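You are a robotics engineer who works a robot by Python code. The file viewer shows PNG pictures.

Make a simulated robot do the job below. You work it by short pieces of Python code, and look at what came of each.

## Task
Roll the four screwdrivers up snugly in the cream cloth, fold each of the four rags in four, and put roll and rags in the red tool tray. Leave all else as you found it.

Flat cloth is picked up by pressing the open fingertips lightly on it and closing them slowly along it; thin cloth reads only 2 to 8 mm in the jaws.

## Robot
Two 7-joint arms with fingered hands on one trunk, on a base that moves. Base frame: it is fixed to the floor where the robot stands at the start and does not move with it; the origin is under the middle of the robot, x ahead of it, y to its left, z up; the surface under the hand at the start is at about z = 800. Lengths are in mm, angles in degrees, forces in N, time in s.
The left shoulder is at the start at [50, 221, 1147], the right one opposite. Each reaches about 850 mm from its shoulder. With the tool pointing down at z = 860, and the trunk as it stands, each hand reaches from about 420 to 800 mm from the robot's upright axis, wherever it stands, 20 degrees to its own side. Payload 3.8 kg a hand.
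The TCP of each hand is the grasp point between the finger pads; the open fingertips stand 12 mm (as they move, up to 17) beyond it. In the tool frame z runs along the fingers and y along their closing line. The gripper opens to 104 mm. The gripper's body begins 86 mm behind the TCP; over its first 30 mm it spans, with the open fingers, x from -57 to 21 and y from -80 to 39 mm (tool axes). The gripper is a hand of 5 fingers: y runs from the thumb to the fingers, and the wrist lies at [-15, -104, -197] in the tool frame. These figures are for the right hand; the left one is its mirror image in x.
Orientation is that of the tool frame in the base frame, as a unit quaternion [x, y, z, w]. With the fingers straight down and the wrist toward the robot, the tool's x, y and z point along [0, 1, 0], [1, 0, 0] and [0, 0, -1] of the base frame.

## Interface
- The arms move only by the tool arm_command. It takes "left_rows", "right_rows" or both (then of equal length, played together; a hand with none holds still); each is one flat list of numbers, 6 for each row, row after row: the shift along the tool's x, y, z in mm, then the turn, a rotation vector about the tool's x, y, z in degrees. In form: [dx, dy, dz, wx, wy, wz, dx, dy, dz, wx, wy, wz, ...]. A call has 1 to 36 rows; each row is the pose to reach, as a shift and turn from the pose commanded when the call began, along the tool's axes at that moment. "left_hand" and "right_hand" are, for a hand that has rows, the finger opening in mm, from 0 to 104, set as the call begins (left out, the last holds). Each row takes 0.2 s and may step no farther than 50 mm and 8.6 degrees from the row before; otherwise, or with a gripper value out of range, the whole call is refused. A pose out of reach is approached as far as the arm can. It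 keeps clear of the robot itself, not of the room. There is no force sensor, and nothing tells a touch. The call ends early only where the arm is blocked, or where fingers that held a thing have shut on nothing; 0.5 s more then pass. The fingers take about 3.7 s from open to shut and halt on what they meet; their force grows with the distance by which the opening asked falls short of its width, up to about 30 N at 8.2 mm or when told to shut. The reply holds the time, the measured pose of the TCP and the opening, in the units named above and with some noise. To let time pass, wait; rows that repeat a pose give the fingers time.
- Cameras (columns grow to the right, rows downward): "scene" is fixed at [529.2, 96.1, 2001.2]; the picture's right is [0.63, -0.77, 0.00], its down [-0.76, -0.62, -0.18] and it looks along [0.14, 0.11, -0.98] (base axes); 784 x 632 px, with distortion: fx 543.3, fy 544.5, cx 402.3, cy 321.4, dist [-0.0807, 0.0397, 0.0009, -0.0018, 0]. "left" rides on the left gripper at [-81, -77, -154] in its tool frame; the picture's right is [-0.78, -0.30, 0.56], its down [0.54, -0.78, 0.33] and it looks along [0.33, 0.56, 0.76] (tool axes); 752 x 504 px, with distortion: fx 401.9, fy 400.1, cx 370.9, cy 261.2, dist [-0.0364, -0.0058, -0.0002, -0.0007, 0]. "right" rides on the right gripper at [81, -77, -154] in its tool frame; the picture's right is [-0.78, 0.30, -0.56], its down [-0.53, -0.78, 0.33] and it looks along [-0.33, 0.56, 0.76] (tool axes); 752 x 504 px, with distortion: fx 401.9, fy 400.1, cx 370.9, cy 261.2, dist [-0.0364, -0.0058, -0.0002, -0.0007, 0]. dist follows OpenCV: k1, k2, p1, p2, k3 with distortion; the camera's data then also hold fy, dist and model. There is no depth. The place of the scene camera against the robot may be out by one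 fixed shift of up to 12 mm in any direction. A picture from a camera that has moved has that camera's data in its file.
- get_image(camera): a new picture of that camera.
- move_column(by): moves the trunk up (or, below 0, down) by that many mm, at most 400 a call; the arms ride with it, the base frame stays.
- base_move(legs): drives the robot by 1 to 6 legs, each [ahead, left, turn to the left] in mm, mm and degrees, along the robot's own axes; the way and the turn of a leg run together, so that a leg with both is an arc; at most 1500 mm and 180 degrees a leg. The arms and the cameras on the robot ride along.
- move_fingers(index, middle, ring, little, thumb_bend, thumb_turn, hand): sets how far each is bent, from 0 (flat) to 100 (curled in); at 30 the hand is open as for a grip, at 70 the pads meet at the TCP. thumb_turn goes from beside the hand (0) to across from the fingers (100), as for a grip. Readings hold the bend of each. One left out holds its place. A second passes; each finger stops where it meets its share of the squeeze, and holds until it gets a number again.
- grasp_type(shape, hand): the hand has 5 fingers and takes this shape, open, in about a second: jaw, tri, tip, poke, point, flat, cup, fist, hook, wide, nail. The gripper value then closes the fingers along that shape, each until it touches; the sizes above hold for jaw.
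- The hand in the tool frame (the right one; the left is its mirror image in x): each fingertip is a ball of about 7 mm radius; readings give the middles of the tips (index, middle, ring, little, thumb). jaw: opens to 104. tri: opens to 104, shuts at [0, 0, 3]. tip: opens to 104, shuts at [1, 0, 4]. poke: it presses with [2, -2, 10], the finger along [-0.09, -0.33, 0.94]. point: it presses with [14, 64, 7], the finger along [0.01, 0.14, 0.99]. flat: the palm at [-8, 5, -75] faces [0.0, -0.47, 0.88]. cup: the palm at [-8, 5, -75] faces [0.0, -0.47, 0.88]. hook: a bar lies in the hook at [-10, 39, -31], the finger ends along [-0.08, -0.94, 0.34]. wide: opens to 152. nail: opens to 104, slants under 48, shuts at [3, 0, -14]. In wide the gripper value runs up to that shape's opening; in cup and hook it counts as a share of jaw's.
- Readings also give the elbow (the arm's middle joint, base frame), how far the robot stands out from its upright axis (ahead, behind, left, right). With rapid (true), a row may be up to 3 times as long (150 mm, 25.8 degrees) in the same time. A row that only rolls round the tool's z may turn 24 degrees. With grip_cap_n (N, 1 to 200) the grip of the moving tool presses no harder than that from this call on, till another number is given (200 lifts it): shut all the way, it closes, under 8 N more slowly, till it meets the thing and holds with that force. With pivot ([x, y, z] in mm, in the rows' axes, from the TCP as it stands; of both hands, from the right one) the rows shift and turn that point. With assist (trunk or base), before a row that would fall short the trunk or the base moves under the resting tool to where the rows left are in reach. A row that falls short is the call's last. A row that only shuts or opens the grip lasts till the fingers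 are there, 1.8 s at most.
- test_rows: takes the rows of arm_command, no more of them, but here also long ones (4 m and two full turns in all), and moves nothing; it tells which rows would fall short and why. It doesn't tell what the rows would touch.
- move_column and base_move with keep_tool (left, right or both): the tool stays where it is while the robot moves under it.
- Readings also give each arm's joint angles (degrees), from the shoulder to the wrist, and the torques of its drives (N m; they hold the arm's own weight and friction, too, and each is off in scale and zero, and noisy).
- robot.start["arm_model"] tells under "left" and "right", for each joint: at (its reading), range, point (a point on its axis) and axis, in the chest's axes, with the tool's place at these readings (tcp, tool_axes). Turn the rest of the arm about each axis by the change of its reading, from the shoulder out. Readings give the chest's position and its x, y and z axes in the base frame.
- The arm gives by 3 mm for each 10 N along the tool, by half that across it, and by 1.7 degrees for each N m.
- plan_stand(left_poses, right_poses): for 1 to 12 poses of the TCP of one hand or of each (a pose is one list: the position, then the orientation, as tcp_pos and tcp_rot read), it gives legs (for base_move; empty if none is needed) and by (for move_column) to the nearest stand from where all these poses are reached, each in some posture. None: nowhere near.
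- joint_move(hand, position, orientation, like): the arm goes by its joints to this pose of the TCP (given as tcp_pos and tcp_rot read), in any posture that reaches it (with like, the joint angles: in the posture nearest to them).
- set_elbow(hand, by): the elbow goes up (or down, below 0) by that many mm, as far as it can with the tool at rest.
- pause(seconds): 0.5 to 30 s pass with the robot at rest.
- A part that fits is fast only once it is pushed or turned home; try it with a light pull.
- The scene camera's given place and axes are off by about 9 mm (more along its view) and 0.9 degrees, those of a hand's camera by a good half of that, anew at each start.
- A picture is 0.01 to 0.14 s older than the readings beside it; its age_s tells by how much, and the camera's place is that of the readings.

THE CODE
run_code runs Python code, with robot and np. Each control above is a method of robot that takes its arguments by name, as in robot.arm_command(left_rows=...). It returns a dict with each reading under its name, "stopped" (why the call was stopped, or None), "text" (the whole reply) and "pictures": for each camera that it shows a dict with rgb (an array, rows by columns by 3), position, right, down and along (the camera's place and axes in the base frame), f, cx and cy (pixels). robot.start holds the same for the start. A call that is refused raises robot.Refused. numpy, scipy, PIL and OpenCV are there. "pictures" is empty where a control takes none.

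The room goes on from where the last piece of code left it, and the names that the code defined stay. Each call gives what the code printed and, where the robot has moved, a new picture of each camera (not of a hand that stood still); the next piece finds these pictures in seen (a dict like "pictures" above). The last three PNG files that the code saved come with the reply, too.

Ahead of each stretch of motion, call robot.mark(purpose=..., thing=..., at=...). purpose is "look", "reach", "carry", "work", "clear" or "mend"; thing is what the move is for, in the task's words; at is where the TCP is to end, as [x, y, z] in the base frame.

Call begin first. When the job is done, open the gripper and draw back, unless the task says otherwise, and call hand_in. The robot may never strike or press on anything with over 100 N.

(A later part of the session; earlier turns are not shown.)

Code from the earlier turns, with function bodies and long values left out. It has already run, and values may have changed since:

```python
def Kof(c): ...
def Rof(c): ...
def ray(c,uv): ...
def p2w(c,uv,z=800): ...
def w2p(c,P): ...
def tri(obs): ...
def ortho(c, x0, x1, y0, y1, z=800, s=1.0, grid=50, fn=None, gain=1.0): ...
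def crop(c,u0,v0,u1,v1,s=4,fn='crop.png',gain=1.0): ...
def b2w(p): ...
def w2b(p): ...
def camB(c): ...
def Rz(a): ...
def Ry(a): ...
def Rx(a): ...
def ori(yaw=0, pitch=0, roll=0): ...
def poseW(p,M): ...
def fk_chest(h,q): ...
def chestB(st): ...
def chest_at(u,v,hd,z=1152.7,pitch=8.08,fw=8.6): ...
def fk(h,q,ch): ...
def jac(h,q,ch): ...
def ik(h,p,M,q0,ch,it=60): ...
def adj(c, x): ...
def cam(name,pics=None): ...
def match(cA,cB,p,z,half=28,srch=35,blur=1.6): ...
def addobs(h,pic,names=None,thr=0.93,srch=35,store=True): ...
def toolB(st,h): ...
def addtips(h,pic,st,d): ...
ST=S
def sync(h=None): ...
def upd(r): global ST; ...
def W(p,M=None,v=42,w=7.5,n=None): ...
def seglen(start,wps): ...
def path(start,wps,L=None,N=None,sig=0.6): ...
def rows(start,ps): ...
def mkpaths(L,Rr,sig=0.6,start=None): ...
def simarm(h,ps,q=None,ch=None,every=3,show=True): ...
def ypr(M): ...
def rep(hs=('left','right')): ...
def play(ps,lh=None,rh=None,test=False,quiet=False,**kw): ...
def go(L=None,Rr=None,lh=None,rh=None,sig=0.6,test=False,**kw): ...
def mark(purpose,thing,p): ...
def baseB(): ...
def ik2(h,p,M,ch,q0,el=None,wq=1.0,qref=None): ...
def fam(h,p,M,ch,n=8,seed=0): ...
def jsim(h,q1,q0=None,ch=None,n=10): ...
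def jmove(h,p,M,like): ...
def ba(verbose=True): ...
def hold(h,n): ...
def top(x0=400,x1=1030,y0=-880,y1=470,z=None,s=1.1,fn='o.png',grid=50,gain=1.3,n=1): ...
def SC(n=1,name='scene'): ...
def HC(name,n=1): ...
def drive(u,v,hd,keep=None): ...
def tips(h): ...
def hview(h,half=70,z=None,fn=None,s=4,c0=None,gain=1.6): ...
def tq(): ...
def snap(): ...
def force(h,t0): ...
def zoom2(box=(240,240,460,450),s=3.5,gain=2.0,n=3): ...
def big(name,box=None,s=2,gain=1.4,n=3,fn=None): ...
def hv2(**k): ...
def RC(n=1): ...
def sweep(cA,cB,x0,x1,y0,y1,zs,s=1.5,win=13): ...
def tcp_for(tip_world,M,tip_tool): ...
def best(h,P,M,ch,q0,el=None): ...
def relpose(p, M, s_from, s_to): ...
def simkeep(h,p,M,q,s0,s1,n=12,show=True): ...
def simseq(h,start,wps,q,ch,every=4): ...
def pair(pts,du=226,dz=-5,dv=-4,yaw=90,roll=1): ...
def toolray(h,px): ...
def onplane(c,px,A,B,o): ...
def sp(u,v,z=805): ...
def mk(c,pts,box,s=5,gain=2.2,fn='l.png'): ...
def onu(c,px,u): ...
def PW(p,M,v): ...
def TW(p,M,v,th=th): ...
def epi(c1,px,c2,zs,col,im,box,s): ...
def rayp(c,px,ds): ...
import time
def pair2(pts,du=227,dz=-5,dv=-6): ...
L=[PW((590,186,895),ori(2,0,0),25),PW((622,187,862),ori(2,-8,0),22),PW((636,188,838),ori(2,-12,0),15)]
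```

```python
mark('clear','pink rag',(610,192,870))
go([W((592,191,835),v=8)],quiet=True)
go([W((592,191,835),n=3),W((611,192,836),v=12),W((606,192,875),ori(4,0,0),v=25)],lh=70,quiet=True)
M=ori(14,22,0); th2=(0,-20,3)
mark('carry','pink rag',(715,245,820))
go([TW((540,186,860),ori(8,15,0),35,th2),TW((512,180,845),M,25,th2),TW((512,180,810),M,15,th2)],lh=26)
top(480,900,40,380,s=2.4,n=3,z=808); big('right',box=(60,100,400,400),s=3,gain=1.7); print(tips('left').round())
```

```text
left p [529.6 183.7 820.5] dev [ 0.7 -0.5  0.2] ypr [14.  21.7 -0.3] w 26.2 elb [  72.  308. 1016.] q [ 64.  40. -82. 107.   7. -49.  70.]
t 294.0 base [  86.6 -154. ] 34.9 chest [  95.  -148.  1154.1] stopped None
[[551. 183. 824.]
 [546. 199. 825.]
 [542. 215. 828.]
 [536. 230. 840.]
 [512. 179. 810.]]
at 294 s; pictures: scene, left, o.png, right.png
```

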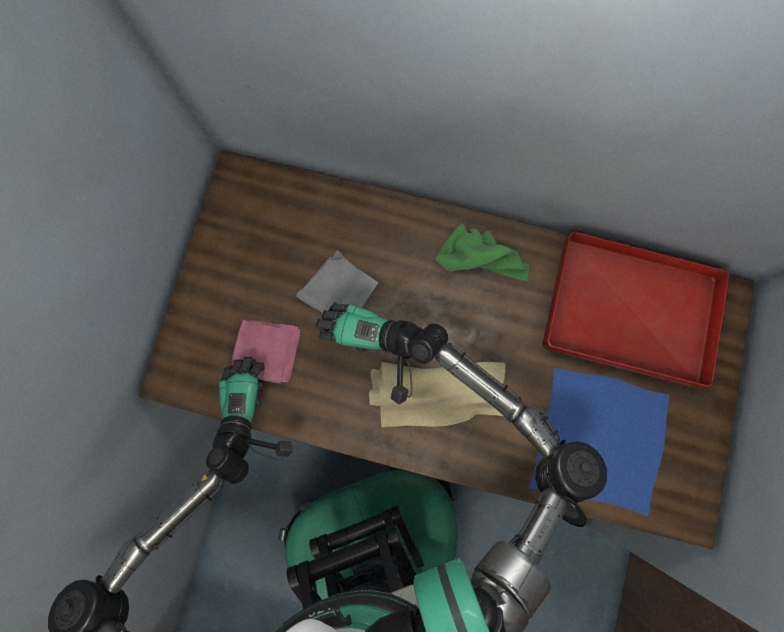

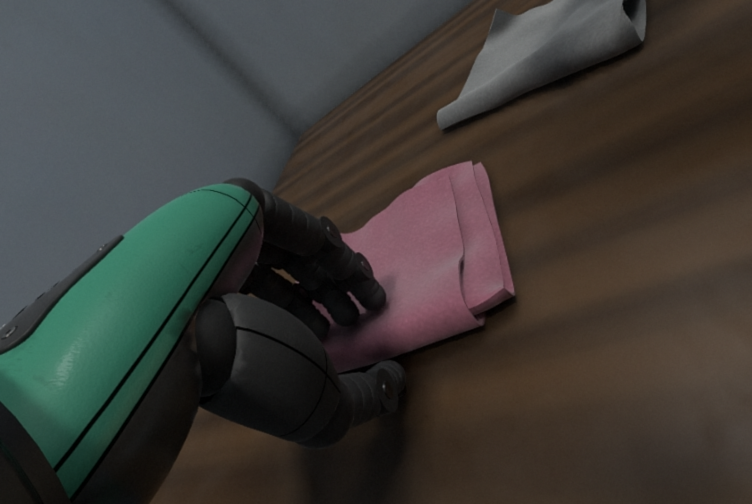

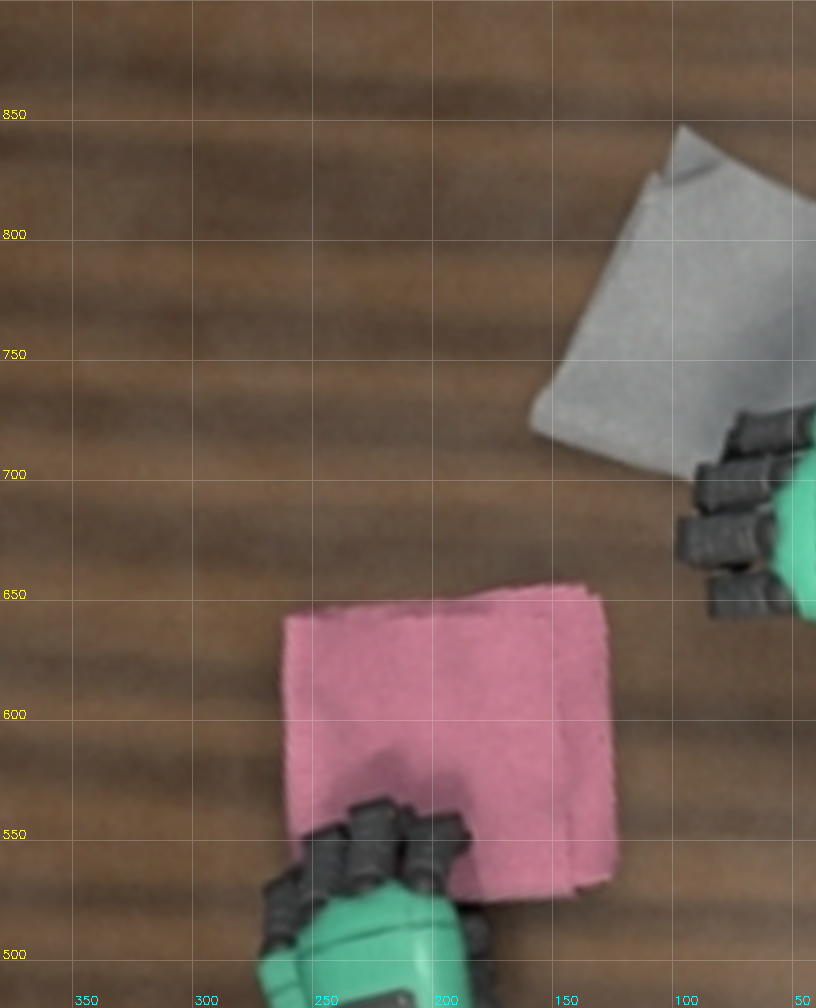

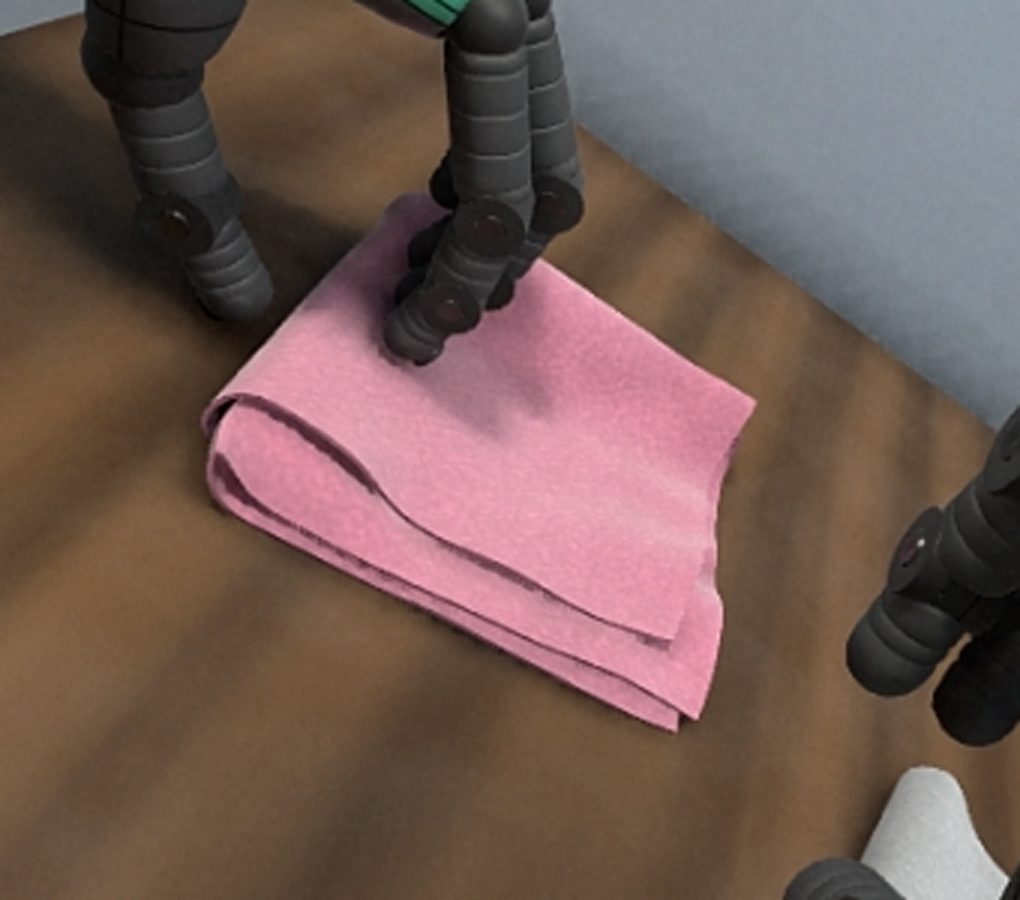

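```python
M=ori(20,22,0)
go([TW((514,166,809.5),M,12,th2),TW((530,171,809.5),M,12,th2),TW((600,203,809.5),M,25,th2)])
top(480,900,40,380,s=2.4,n=2,z=808)
```

```text
left p [616.5 209.3 819.6] dev [ 0.1  0.4 -0.2] ypr [19.9 22.1 -0.3] w 27.0 elb [ 143.  274. 1013.] q [ 68.  25. -81.  85.  10. -48.  69.]
t 296.5 base [  86.6 -154. ] 34.9 chest [  95.3 -147.9 1153. ] stopped None
at 297 s; pictures: scene, left, o.png
```

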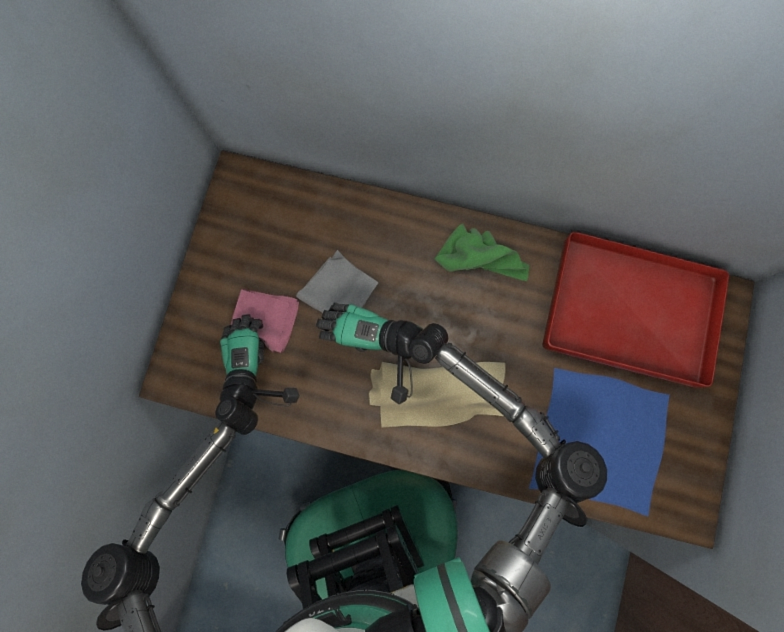

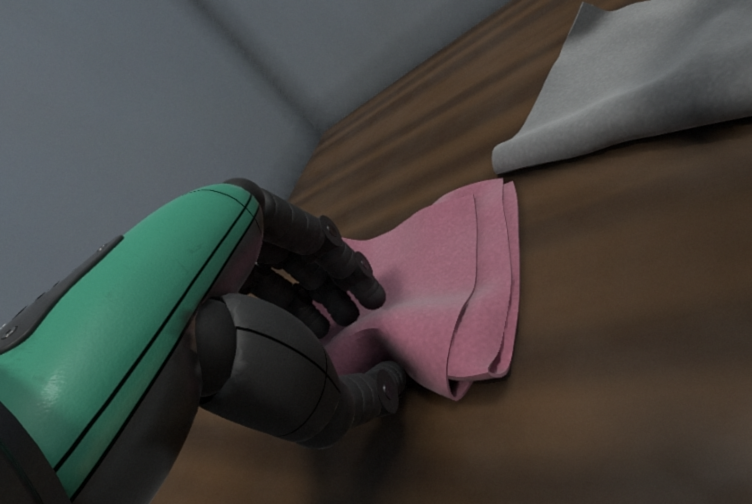

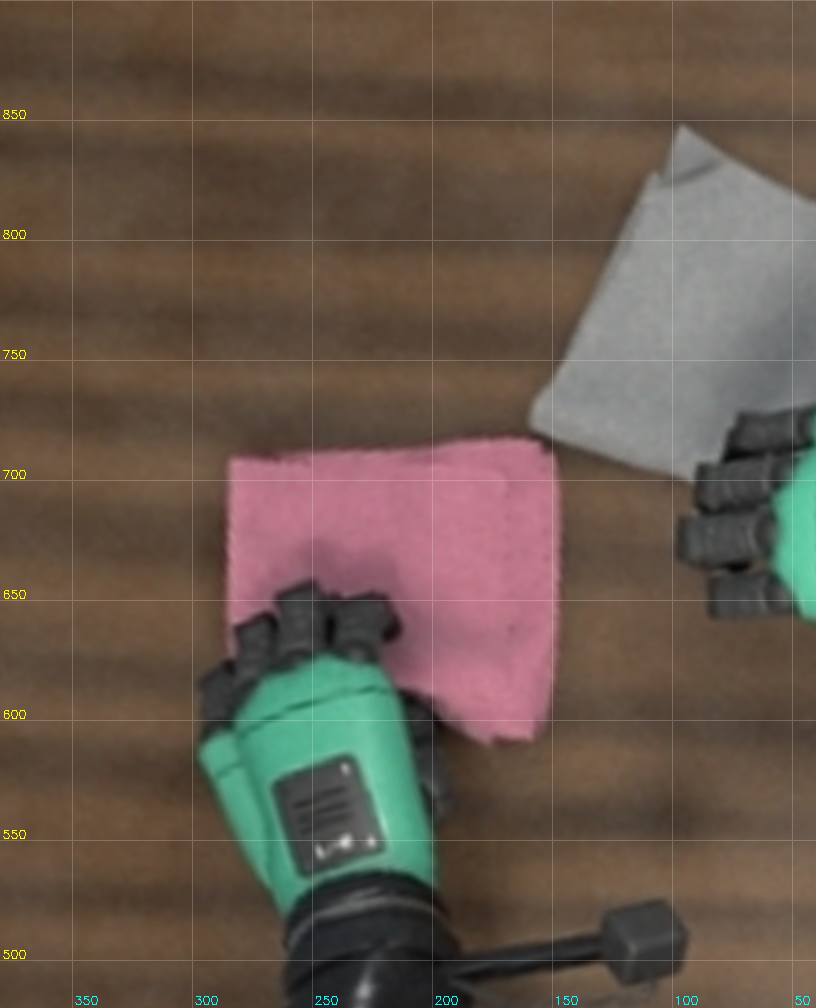

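```python
L=[TW((607,222,809.5),M,12,th2),TW((684,250,809.5),M,22,th2),TW((668,244,815),M,15,th2),TW((620,225,870),ori(20,28,0),30,th2)]
go(L,test=True); go(L)
top(640,1000,-380,360,s=2.0,n=4,z=808,gain=1.5)
```

```text
left 0 [618.6 214.8 819.8] q [ 68.  25. -81.  84.  11. -47.  68.] err 0.1 0.0 elb [ 144.  274. 1014.] wr [453. 170. 964.]
left 3 [655.  239.5 819.8] q [ 71.  19. -81.  71.  15. -41.  64.] err 0.0 0.0 elb [ 172.  259. 1023.] wr [489. 195. 964.]
left 6 [691.1 252.5 823.2] q [ 74.  11. -81.  56.  20. -34.  59.] err 0.0 0.0 elb [ 204.  234. 1034.] wr [525. 208. 967.]
left 9 [645.2 234.5 870.6] q [ 72.  24. -79.  82.  11. -45.  67.] err 0.0 0.0 elb [ 154.  277. 1032.] wr [ 469.  186. 1000.]
left 10 [635.3 230.6 882. ] q [ 72.  26. -79.  86.  10. -47.  68.] err 0.0 0.0 elb [ 145.  284. 1032.] wr [ 456.  181. 1007.]
11 rows: every row is in reach
left fingertips at the last pose, as now bent (base frame): [[495.0, 489.0, 888.0], [483.0, 501.0, 888.0], [471.0, 512.0, 891.0], [457.0, 520.0, 903.0], [465.0, 467.0, 869.0]]
left p [635.6 230.9 881.7] dev [ 0.3  0.3 -0.3] ypr [20.1 27.9 -0. ] w 27.0 elb [ 145.  284. 1033.] q [ 72.  26. -79.  86.  10. -47.  68.]
t 299.3 base [  86.6 -154. ] 34.9 chest [  95.1 -148.  1153.6] stopped None
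at 299 s; pictures: scene, left, o.png
```

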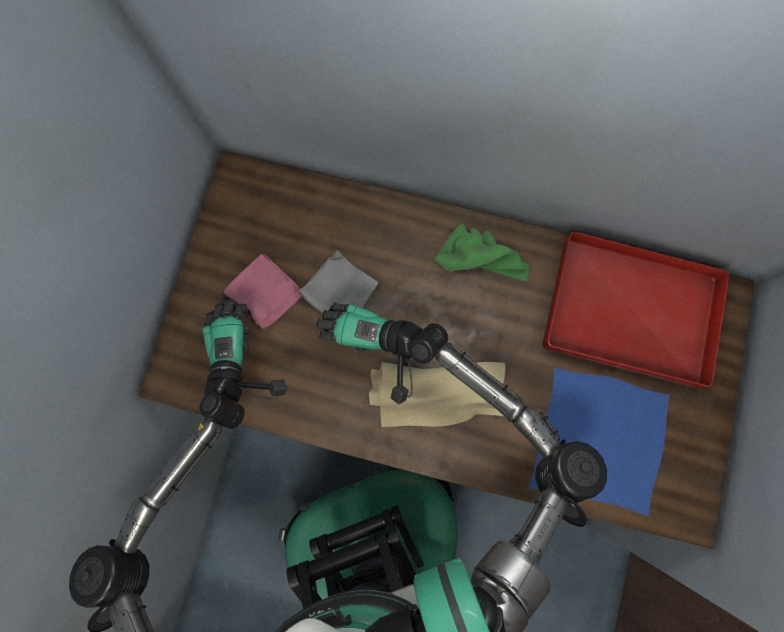

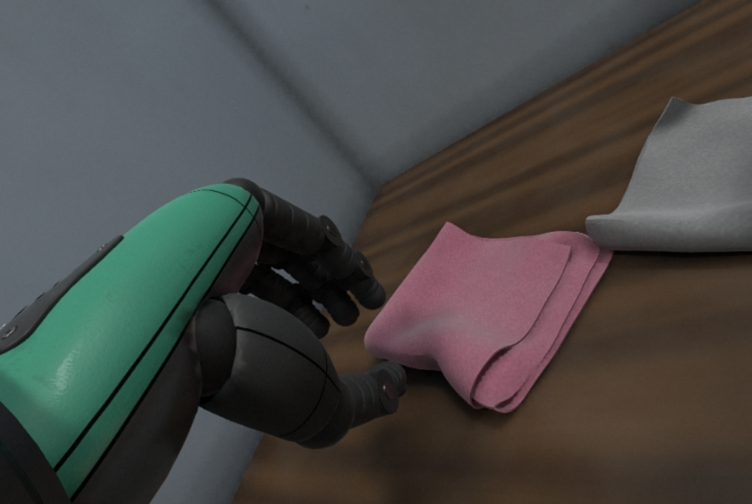

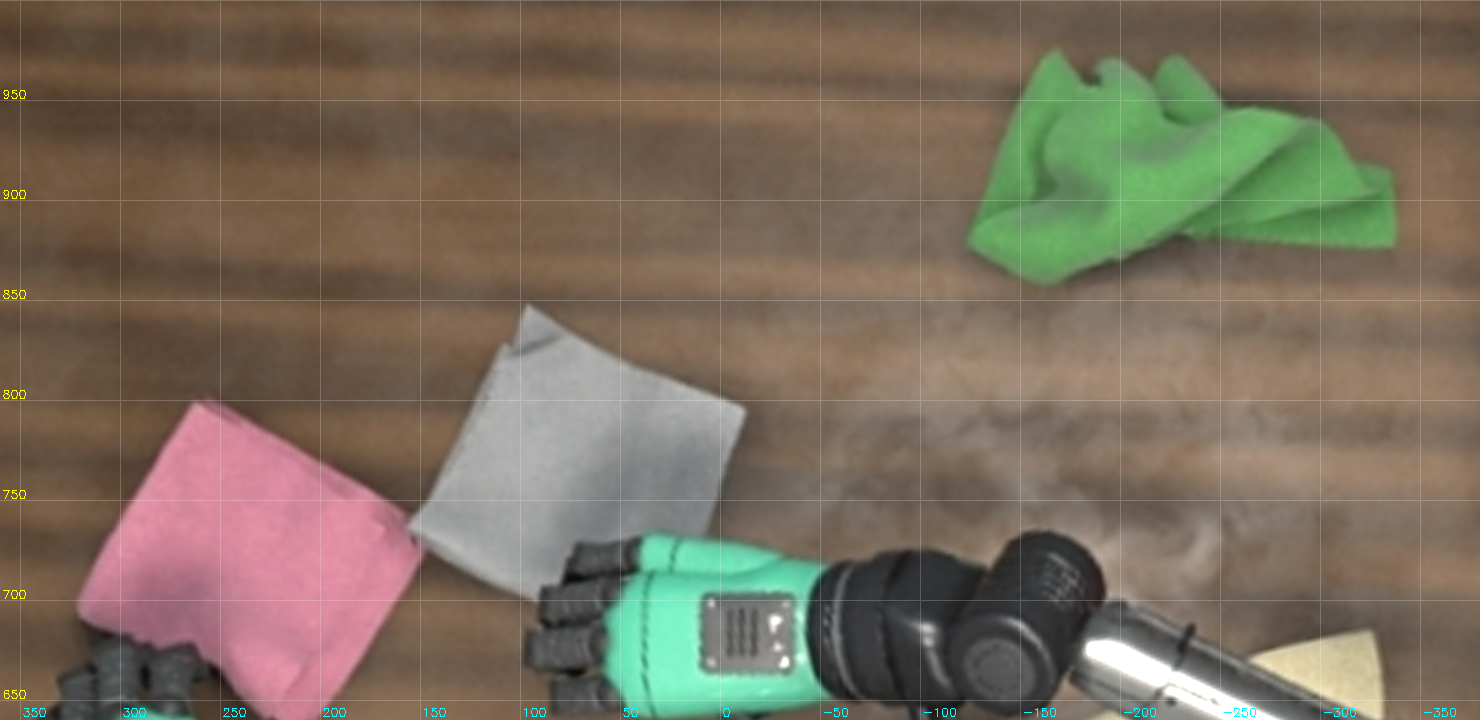

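```python
mark('reach','green rag',(890,-320,825))
drive(86,-255,35)
Rr=[W((740,-200,900),ori(45,32,0)),W((822,-305,862),ori(-8,36,0),v=35)]
go(None,Rr,test=True)
```

```text
leg [-58.  -82.4] -0.03024457558355209
left p [636.2 130.3 881.4] dev [0. 0. 0.] ypr [20.1 27.9 -0. ] w 27.0 elb [ 146.  182. 1033.] q [ 72.  26. -79.  86.  10. -47.  68.]
right p [646.1 -65.7 891.4] dev [0. 0. 0.] ypr [89.9 28.   0.1] w 26.5 elb [ 496. -535. 1040.] q [ 51.  61. -52.  97. 113. -33. -51.]
t 301.2 base [  86.8 -252.5] 35.2 chest [  95.6 -248.1 1153.7] stopped None
right 0 [654.4 -77.5 892.2] q [ 50.  64. -52. 100. 112. -29. -48.] err 0.0 0.0 elb [ 492. -547. 1048.] wr [ 656. -264. 1016.]
right 3 [ 697.2 -138.8  896.1] q [ 51.  77. -61. 109.  75. -10.   0.] err 0.1 0.0 elb [ 473. -595. 1094.] wr [ 632. -317. 1014.]
right 6 [ 740.  -199.6  898.3] q [ 16.  80. -27. 114.  11. -21.  68.] err 0.1 0.0 elb [ 447. -620. 1088.] wr [ 613. -345. 1010.]
right 9 [ 773.3 -242.6  884.6] q [  9.  72. -19. 115.  -4. -42.  80.] err 0.0 0.0 elb [ 437. -614. 1049.] wr [ 599. -334.  991.]
right 12 [ 805.7 -284.2  869.5] q [ 14.  60. -21. 110. -13. -61.  82.] err 0.0 0.0 elb [ 432. -585.  997.] wr [ 607. -307.  971.]
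right 14 [ 822. -305.  862.] q [ 18.  54. -22. 104. -18. -69.  83.] err 0.0 0.0 elb [ 434. -562.  976.] wr [ 621. -292.  960.]
15 rows: every row is in reach
right fingertips at the last pose, as now bent (base frame): [[889.0, 84.0, 870.0], [894.0, 68.0, 871.0], [896.0, 51.0, 874.0], [896.0, 36.0, 885.0], [860.0, 69.0, 848.0]]
at 301 s; pictures: scene, right, left
```

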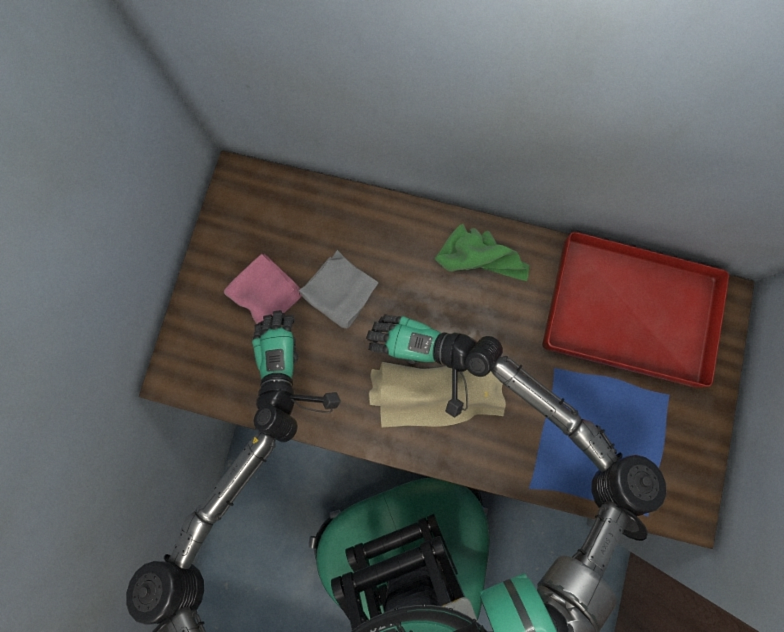

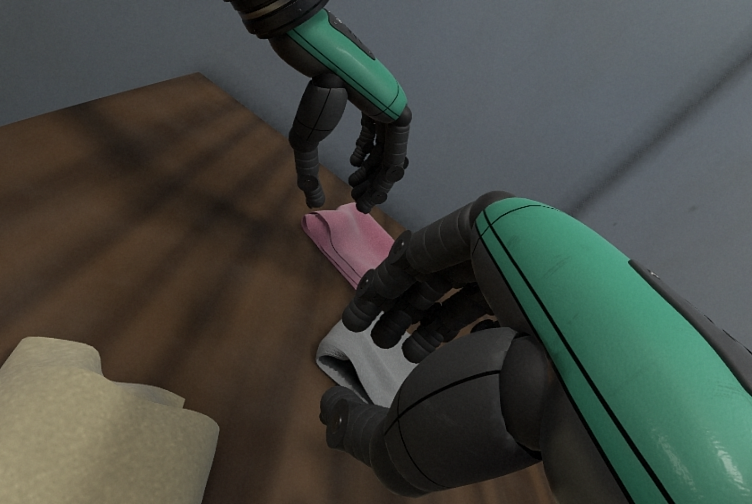

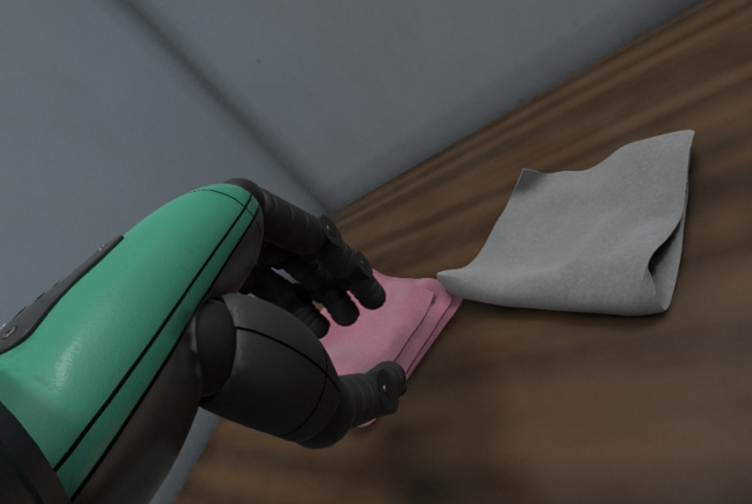

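```python
def pxat(h,p,M,pts):
    c=HC(h); p0,M0=toolB(ST,h)
    return w2p(c,np.array([p0+M0@(M.T@(np.array(x,float)-p)) for x in pts])).round()
Ph=np.array([838,-322,858.]); Mh=ori(-12,30,0)
print(pxat('right',Ph,Mh,[(877,-337,797),(904,-332,815),(915,-335,797),(900,-250,815)]))
Rr=[W((745,-205,900),ori(40,28,0)),W(Ph,Mh,v=35)]
go(None,Rr,rh=40)
cs,cr=HC('scene',4),HC('right',4)
mk(cr,[],(100,120,480,440),s=3,gain=2.3,fn='r.png')
```

```text
[[304. 371.]
 [311. 318.]
 [298. 324.]
 [180. 267.]]
right p [ 838.  -322.3  858.2] dev [ 0.  -0.3  0.2] ypr [-11.8  29.9  -0. ] w 38.2 elb [ 463. -567. 1017.] q [ 30.  62. -34. 100.  -4. -71.  87.]
t 304.7 base [  86.8 -252.4] 35.2 chest [  95.7 -248.5 1153.6] stopped None
at 305 s; pictures: scene, right, r.png
```

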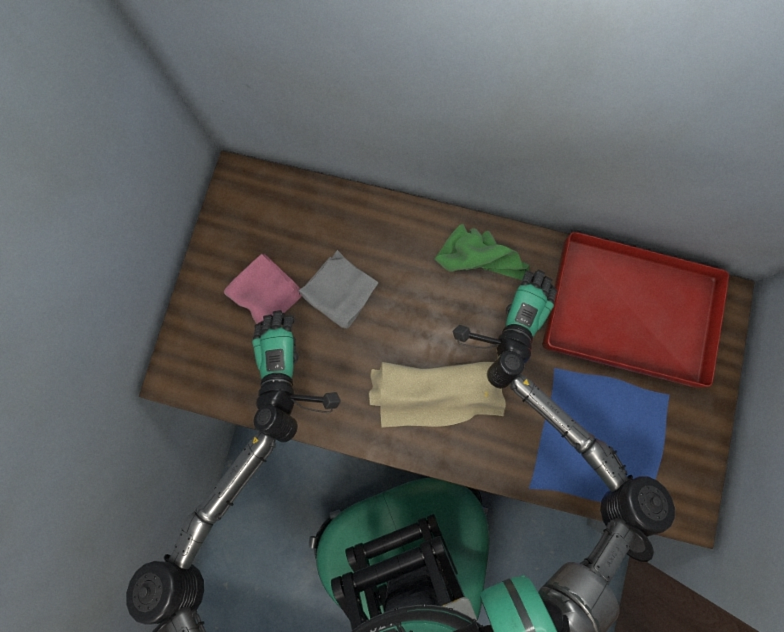

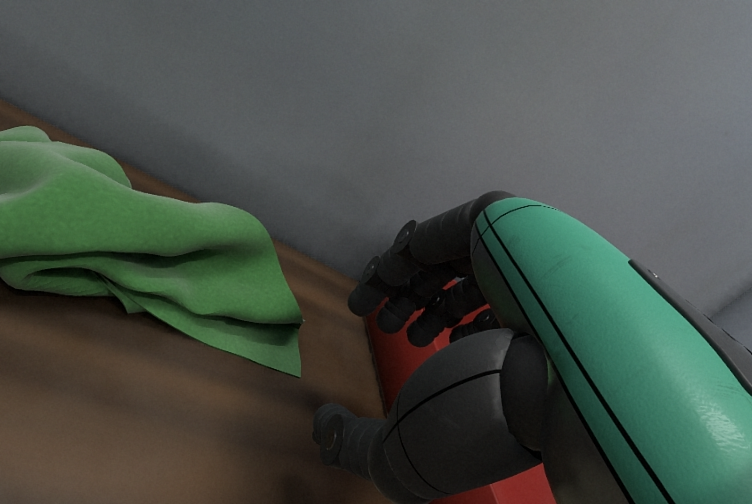

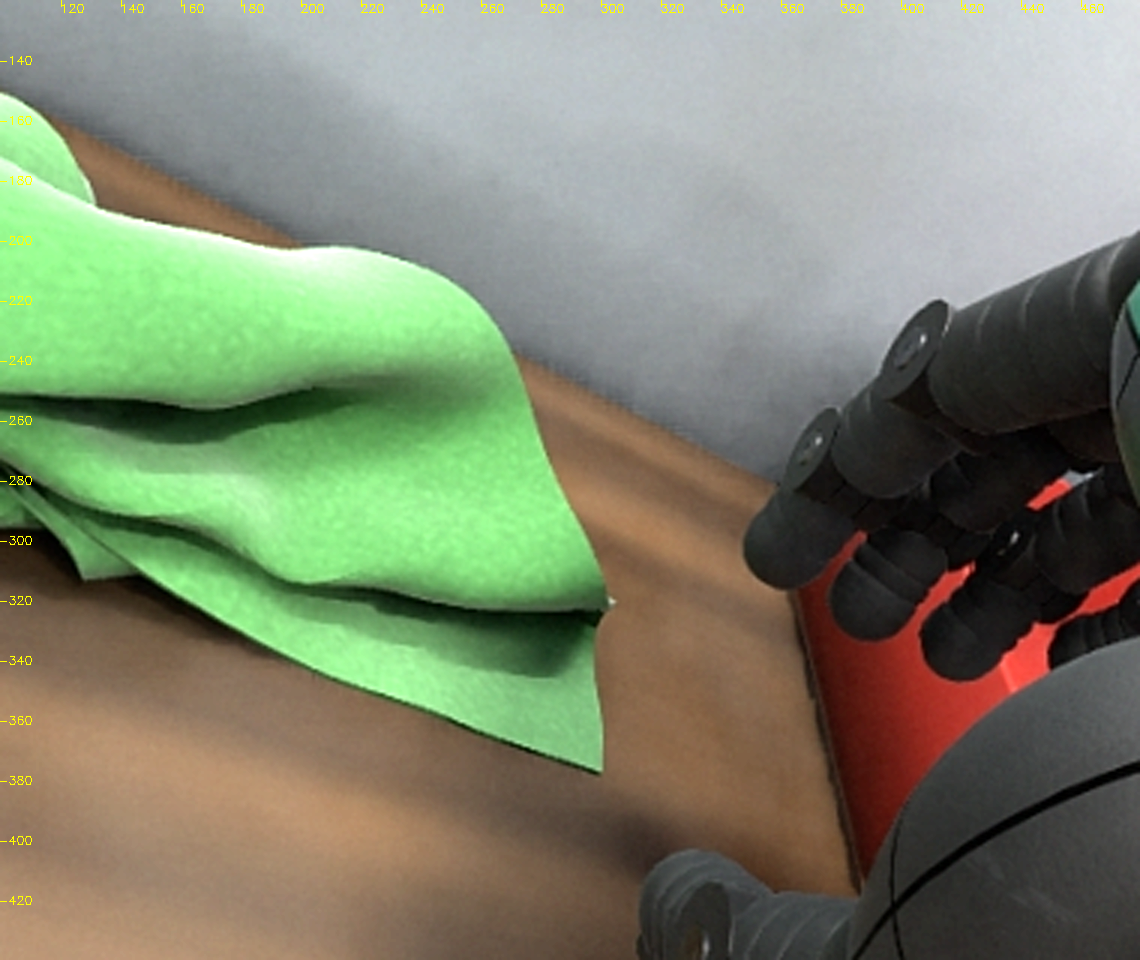

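```python
top(840,1000,-360,-100,s=4.5,n=6,z=808,gain=1.6,fn='t.png')
o=np.array(cs['position'])
for uu in (925,935,945):
    A,B=np.array([uu,-250,808.]),np.array([uu-3,-300,808.])
    print(uu,[onplane(cr,px,A,B,o).round() for px in [(170,197),(215,202),(245,210),(268,232)]])
print(p2w(cr,np.array((300,377.)),796).round(),p2w(cr,np.array((128,312.)),796).round(),p2w(cr,np.array((303,321.)),800).round())
```

```text
925 [array([ 914., -230.,  842.]), array([ 909., -248.,  854.]), array([ 906., -262.,  860.]), array([ 907., -278.,  854.])]
935 [array([ 927., -231.,  835.]), array([ 921., -250.,  848.]), array([ 918., -265.,  853.]), array([ 919., -282.,  847.])]
945 [array([ 939., -232.,  827.]), array([ 933., -252.,  841.]), array([ 930., -267.,  847.]), array([ 931., -286.,  841.])]
[ 874. -335.  796.] [ 878. -238.  796.] [ 917. -337.  800.]
at 305 s; pictures: t.png
```

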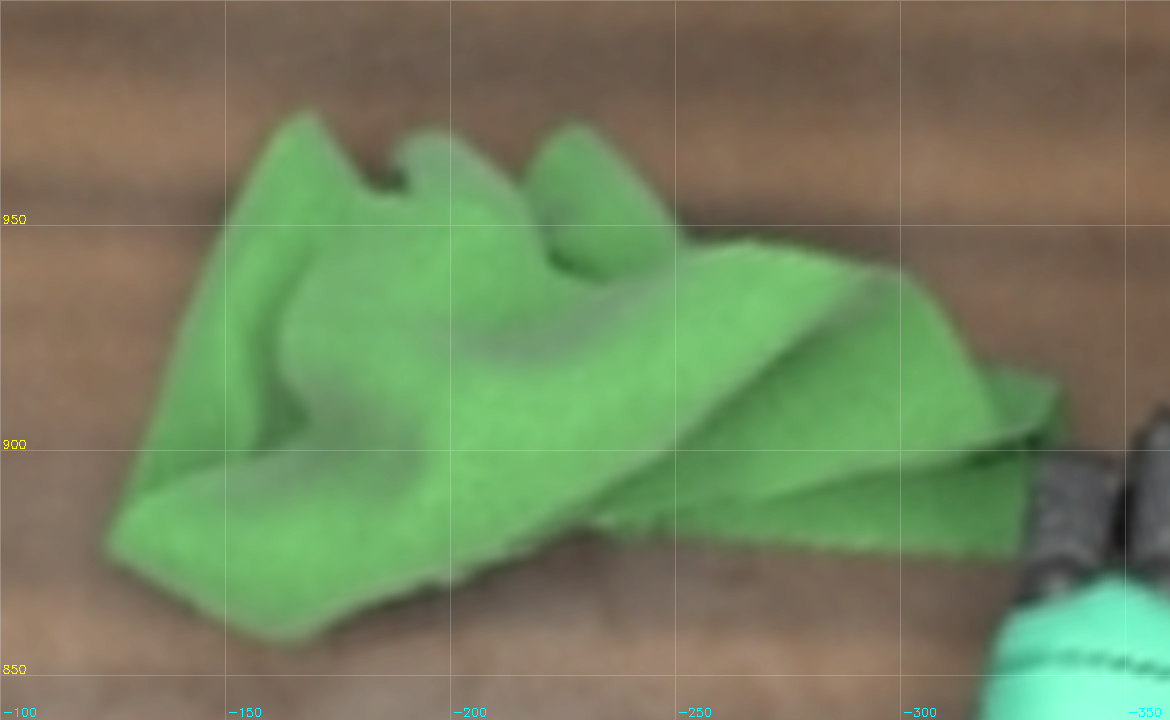

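```python
mark('reach','green rag',(924,-271,831))
Mg=ori(-5,14,0)
go(None,[W((900,-282,884),ori(-7,20,0),v=30),W((924,-271,868),Mg,v=20),W((924,-271,831),v=15)],rh=46,quiet=True)
go(None,[hold('right',8)],rh=0,sig=0,grip_cap_n=25)
print(ST['right_fingertips'])
```

```text
right p [ 923.8 -271.8  832. ] dev [-0.2 -0.8  1. ] ypr [-4.9 14.3 -0.1] w 0.0 elb [ 506. -467. 1010.] q [ 53.  45. -38.  65.  15. -57.  57.]
t 310.9 base [  86.8 -252.4] 35.2 chest [  95.5 -248.6 1154.1] stopped None
[[7.2, 4.8, 4.7], [-13.8, 0.6, 4.0], [-28.1, -1.4, 1.0], [-43.5, 2.2, -11.8], [-0.7, -1.9, 2.7]]
at 311 s; pictures: scene, right
```

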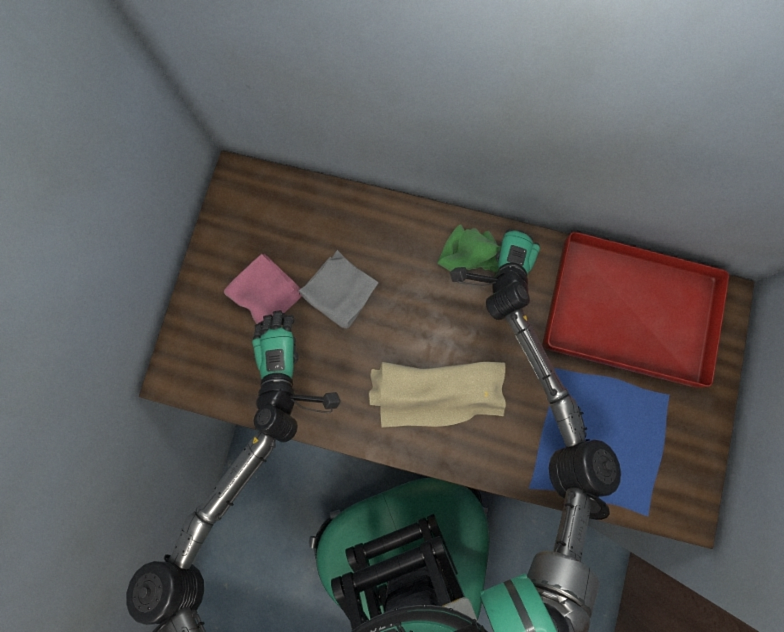

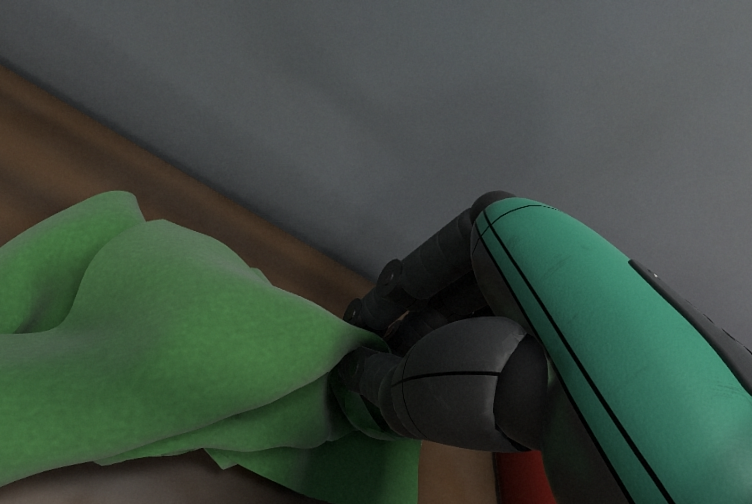

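```python
mark('carry','green rag',(640,-30,1165))
Rr=[W((905,-245,930),ori(0,20,0),v=30),W((850,-205,1120),ori(15,35,0),v=42),W((650,-40,1165),ori(55,42,0),v=36)]
L=[W((600,132,900),ori(10,34,0)),W((550,135,935),ori(-8,44,0)),W((505,135,960),ori(-25,52,0))]
go(L,Rr,test=True)
```

```text
left 0 [630.5 130.6 884.4] q [ 72.  28. -79.  88.   9. -45.  68.] err 0.0 0.0 elb [ 137.  188. 1033.] wr [ 449.   86. 1007.]
left 3 [600.6 132.  900.1] q [ 70.  38. -78.  97.   6. -35.  68.] err 0.0 0.0 elb [  91.  211. 1037.] wr [ 404.  113. 1005.]
left 6 [570.2 133.8 920.8] q [ 68.  48. -77. 102.   4. -19.  67.] err 0.0 0.0 elb [  46.  226. 1046.] wr [ 364.  152. 1005.]
left 9 [544.  135.  938.3] q [ 66.  54. -75. 103.   3.  -3.  67.] err 0.0 0.0 elb [  14.  232. 1053.] wr [ 337.  188. 1004.]
left 12 [526.  135.  948.3] q [ 66.  57. -75. 102.   3.   9.  67.] err 0.0 0.0 elb [  -0.  234. 1058.] wr [ 323.  213. 1002.]
left 15 [508.4 135.  958.1] q [ 66.  59. -74.  99.   3.  20.  67.] err 0.0 0.0 elb [ -10.  235. 1062.] wr [ 314.  237. 1000.]
left 16 [505. 135. 960.] q [ 66.  59. -74.  99.   3.  23.  67.] err 0.1 0.0 elb [ -11.  235. 1063.] wr [312. 241. 999.]
right 0 [ 921.  -266.9  846.8] q [ 53.  46. -37.  67.  15. -59.  57.] err 0.0 0.0 elb [ 507. -471. 1012.] wr [ 769. -271. 1010.]
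right 3 [ 904.1 -245.3  930.5] q [ 54.  51. -36.  81.  16. -65.  56.] err 0.0 0.0 elb [ 509. -492. 1028.] wr [ 738. -261. 1080.]
right 6 [ 872.2 -221.2 1043.1] q [ 56.  57. -33.  96.  20. -67.  52.] err 0.2 0.0 elb [ 509. -518. 1053.] wr [ 690. -266. 1165.]
right 9 [ 823.  -182.8 1125.6] q [ 60.  60. -30. 107.  26. -66.  46.] err 0.0 0.0 elb [ 511. -527. 1070.] wr [ 641. -267. 1224.]
right 12 [ 743.3 -117.  1144. ] q [ 59.  59. -29. 117.  34. -62.  43.] err 0.1 0.0 elb [ 511. -526. 1067.] wr [ 588. -251. 1232.]
right 15 [ 665.1  -52.5 1161.6] q [ 62.  54. -32. 121.  40. -58.  38.] err 0.0 0.0 elb [ 519. -502. 1062.] wr [ 548. -226. 1240.]
right 16 [ 650.  -40. 1165.] q [ 63.  53. -32. 122.  41. -57.  36.] err 0.0 0.0 elb [ 521. -494. 1060.] wr [ 542. -220. 1242.]
17 rows: every row is in reach
left fingertips at the last pose, as now bent (base frame): [[415.0, 331.0, 974.0], [415.0, 348.0, 974.0], [414.0, 365.0, 977.0], [405.0, 380.0, 986.0], [389.0, 337.0, 942.0]]
right fingertips at the last pose, as now bent (base frame): [[599.0, 248.0, 1165.0], [618.0, 241.0, 1163.0], [632.0, 235.0, 1164.0], [646.0, 226.0, 1176.0], [606.0, 240.0, 1162.0]]
at 311 s; pictures: scene
```

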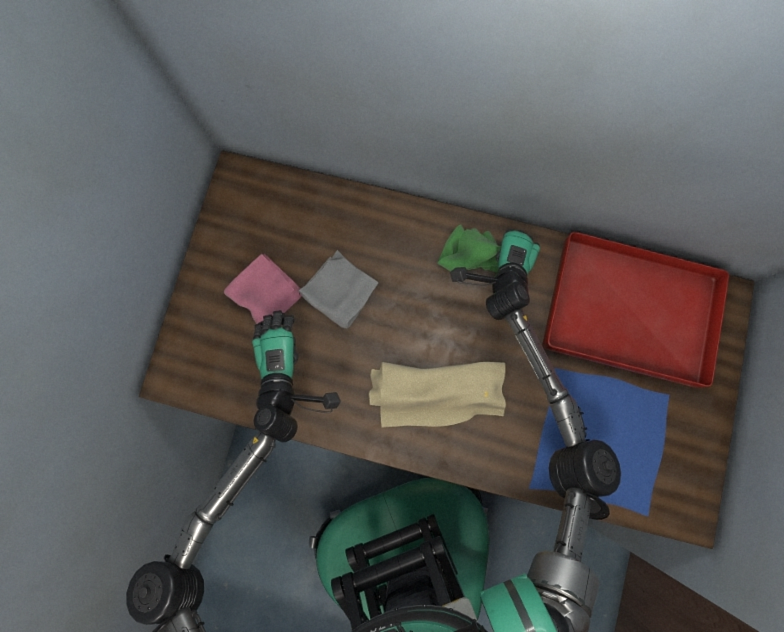

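```python
L=[W((610,130,920),ori(22,20,-20)),W((580,125,970),ori(26,10,-45)),W((555,115,1020),ori(30,0,-66))]
go(L,None,test=True)
```

```text
left 0 [631.2 130.2 888.8] q [ 73.  28. -78.  87.  15. -45.  67.] err 0.0 0.0 elb [ 138.  190. 1038.] wr [ 452.   93. 1018.]
left 3 [605.7 129.2 927.2] q [ 77.  38. -77.  91.  47. -34.  57.] err 0.0 0.0 elb [ 103.  217. 1066.] wr [ 427.  155. 1059.]
left 6 [581.6 125.  967.7] q [ 78.  44. -74.  91.  80. -29.  45.] err 0.0 0.0 elb [  75.  229. 1076.] wr [ 403.  201. 1078.]
left 9 [ 559.3  116.7 1011.4] q [ 73.  49. -67.  94. 100. -28.  43.] err 0.0 0.0 elb [  48.  233. 1069.] wr [ 377.  222. 1086.]
left 10 [ 555.  115. 1020.] q [ 72.  49. -66.  95. 103. -28.  44.] err 0.0 0.0 elb [  43.  233. 1067.] wr [ 371.  224. 1087.]
11 rows: every row is in reach
left fingertips at the last pose, as now bent (base frame): [[470.0, 353.0, 1024.0], [464.0, 357.0, 1009.0], [457.0, 363.0, 995.0], [443.0, 375.0, 986.0], [444.0, 321.0, 1019.0]]
at 311 s; pictures: scene
```

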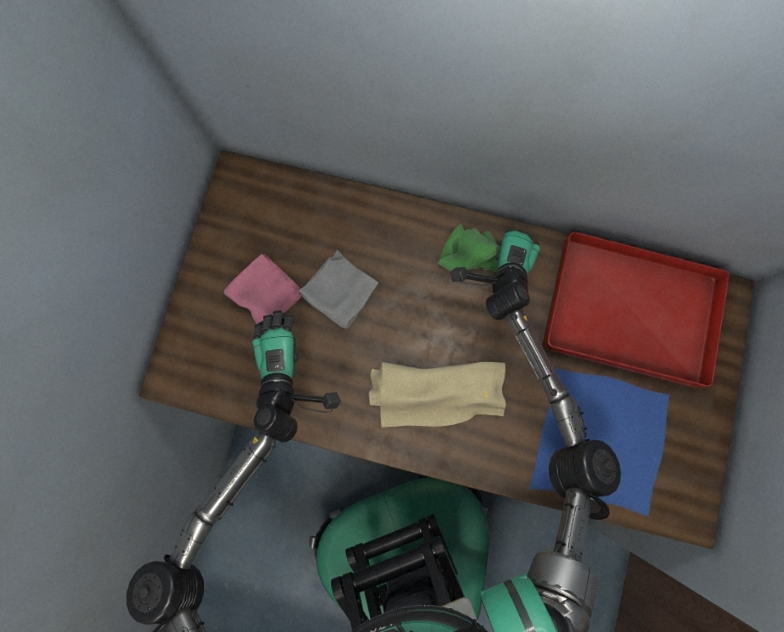

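```python
Rr=[W((905,-245,930),ori(0,20,0),v=30),W((850,-205,1120),ori(20,35,0),v=42),W((655,-30,1165),ori(85,42,0),v=36)]
go(L,Rr,lh=34)
time.sleep(2.0)
cs,cl=HC('scene',4),HC('left',4)
mk(cl,[],(330,0,752,504),s=2.2,gain=2.2,fn='l.png'); mk(cs,[],(330,270,450,380),s=8,gain=1.7,fn='s.png')
```

```text
left p [ 554.8  115.5 1020.5] dev [-0.2  0.5  0.5] ypr [ 29.9   0.  -65.9] w 34.0 elb [  43.  232. 1061.] q [ 70.  49. -64.  95. 102. -29.  44.]
right p [ 654.1  -30.9 1165.9] dev [-0.9 -0.9  0.9] ypr [85.1 42.2 -0.2] w 0.0 elb [ 523. -485. 1060.] q [ 64.  51. -29. 102.  94. -49. -18.]
t 315.0 base [  86.8 -252.4] 35.2 chest [  95.8 -248.3 1153.3] stopped None
at 317 s; pictures: scene, right, left, l.png, s.png
```

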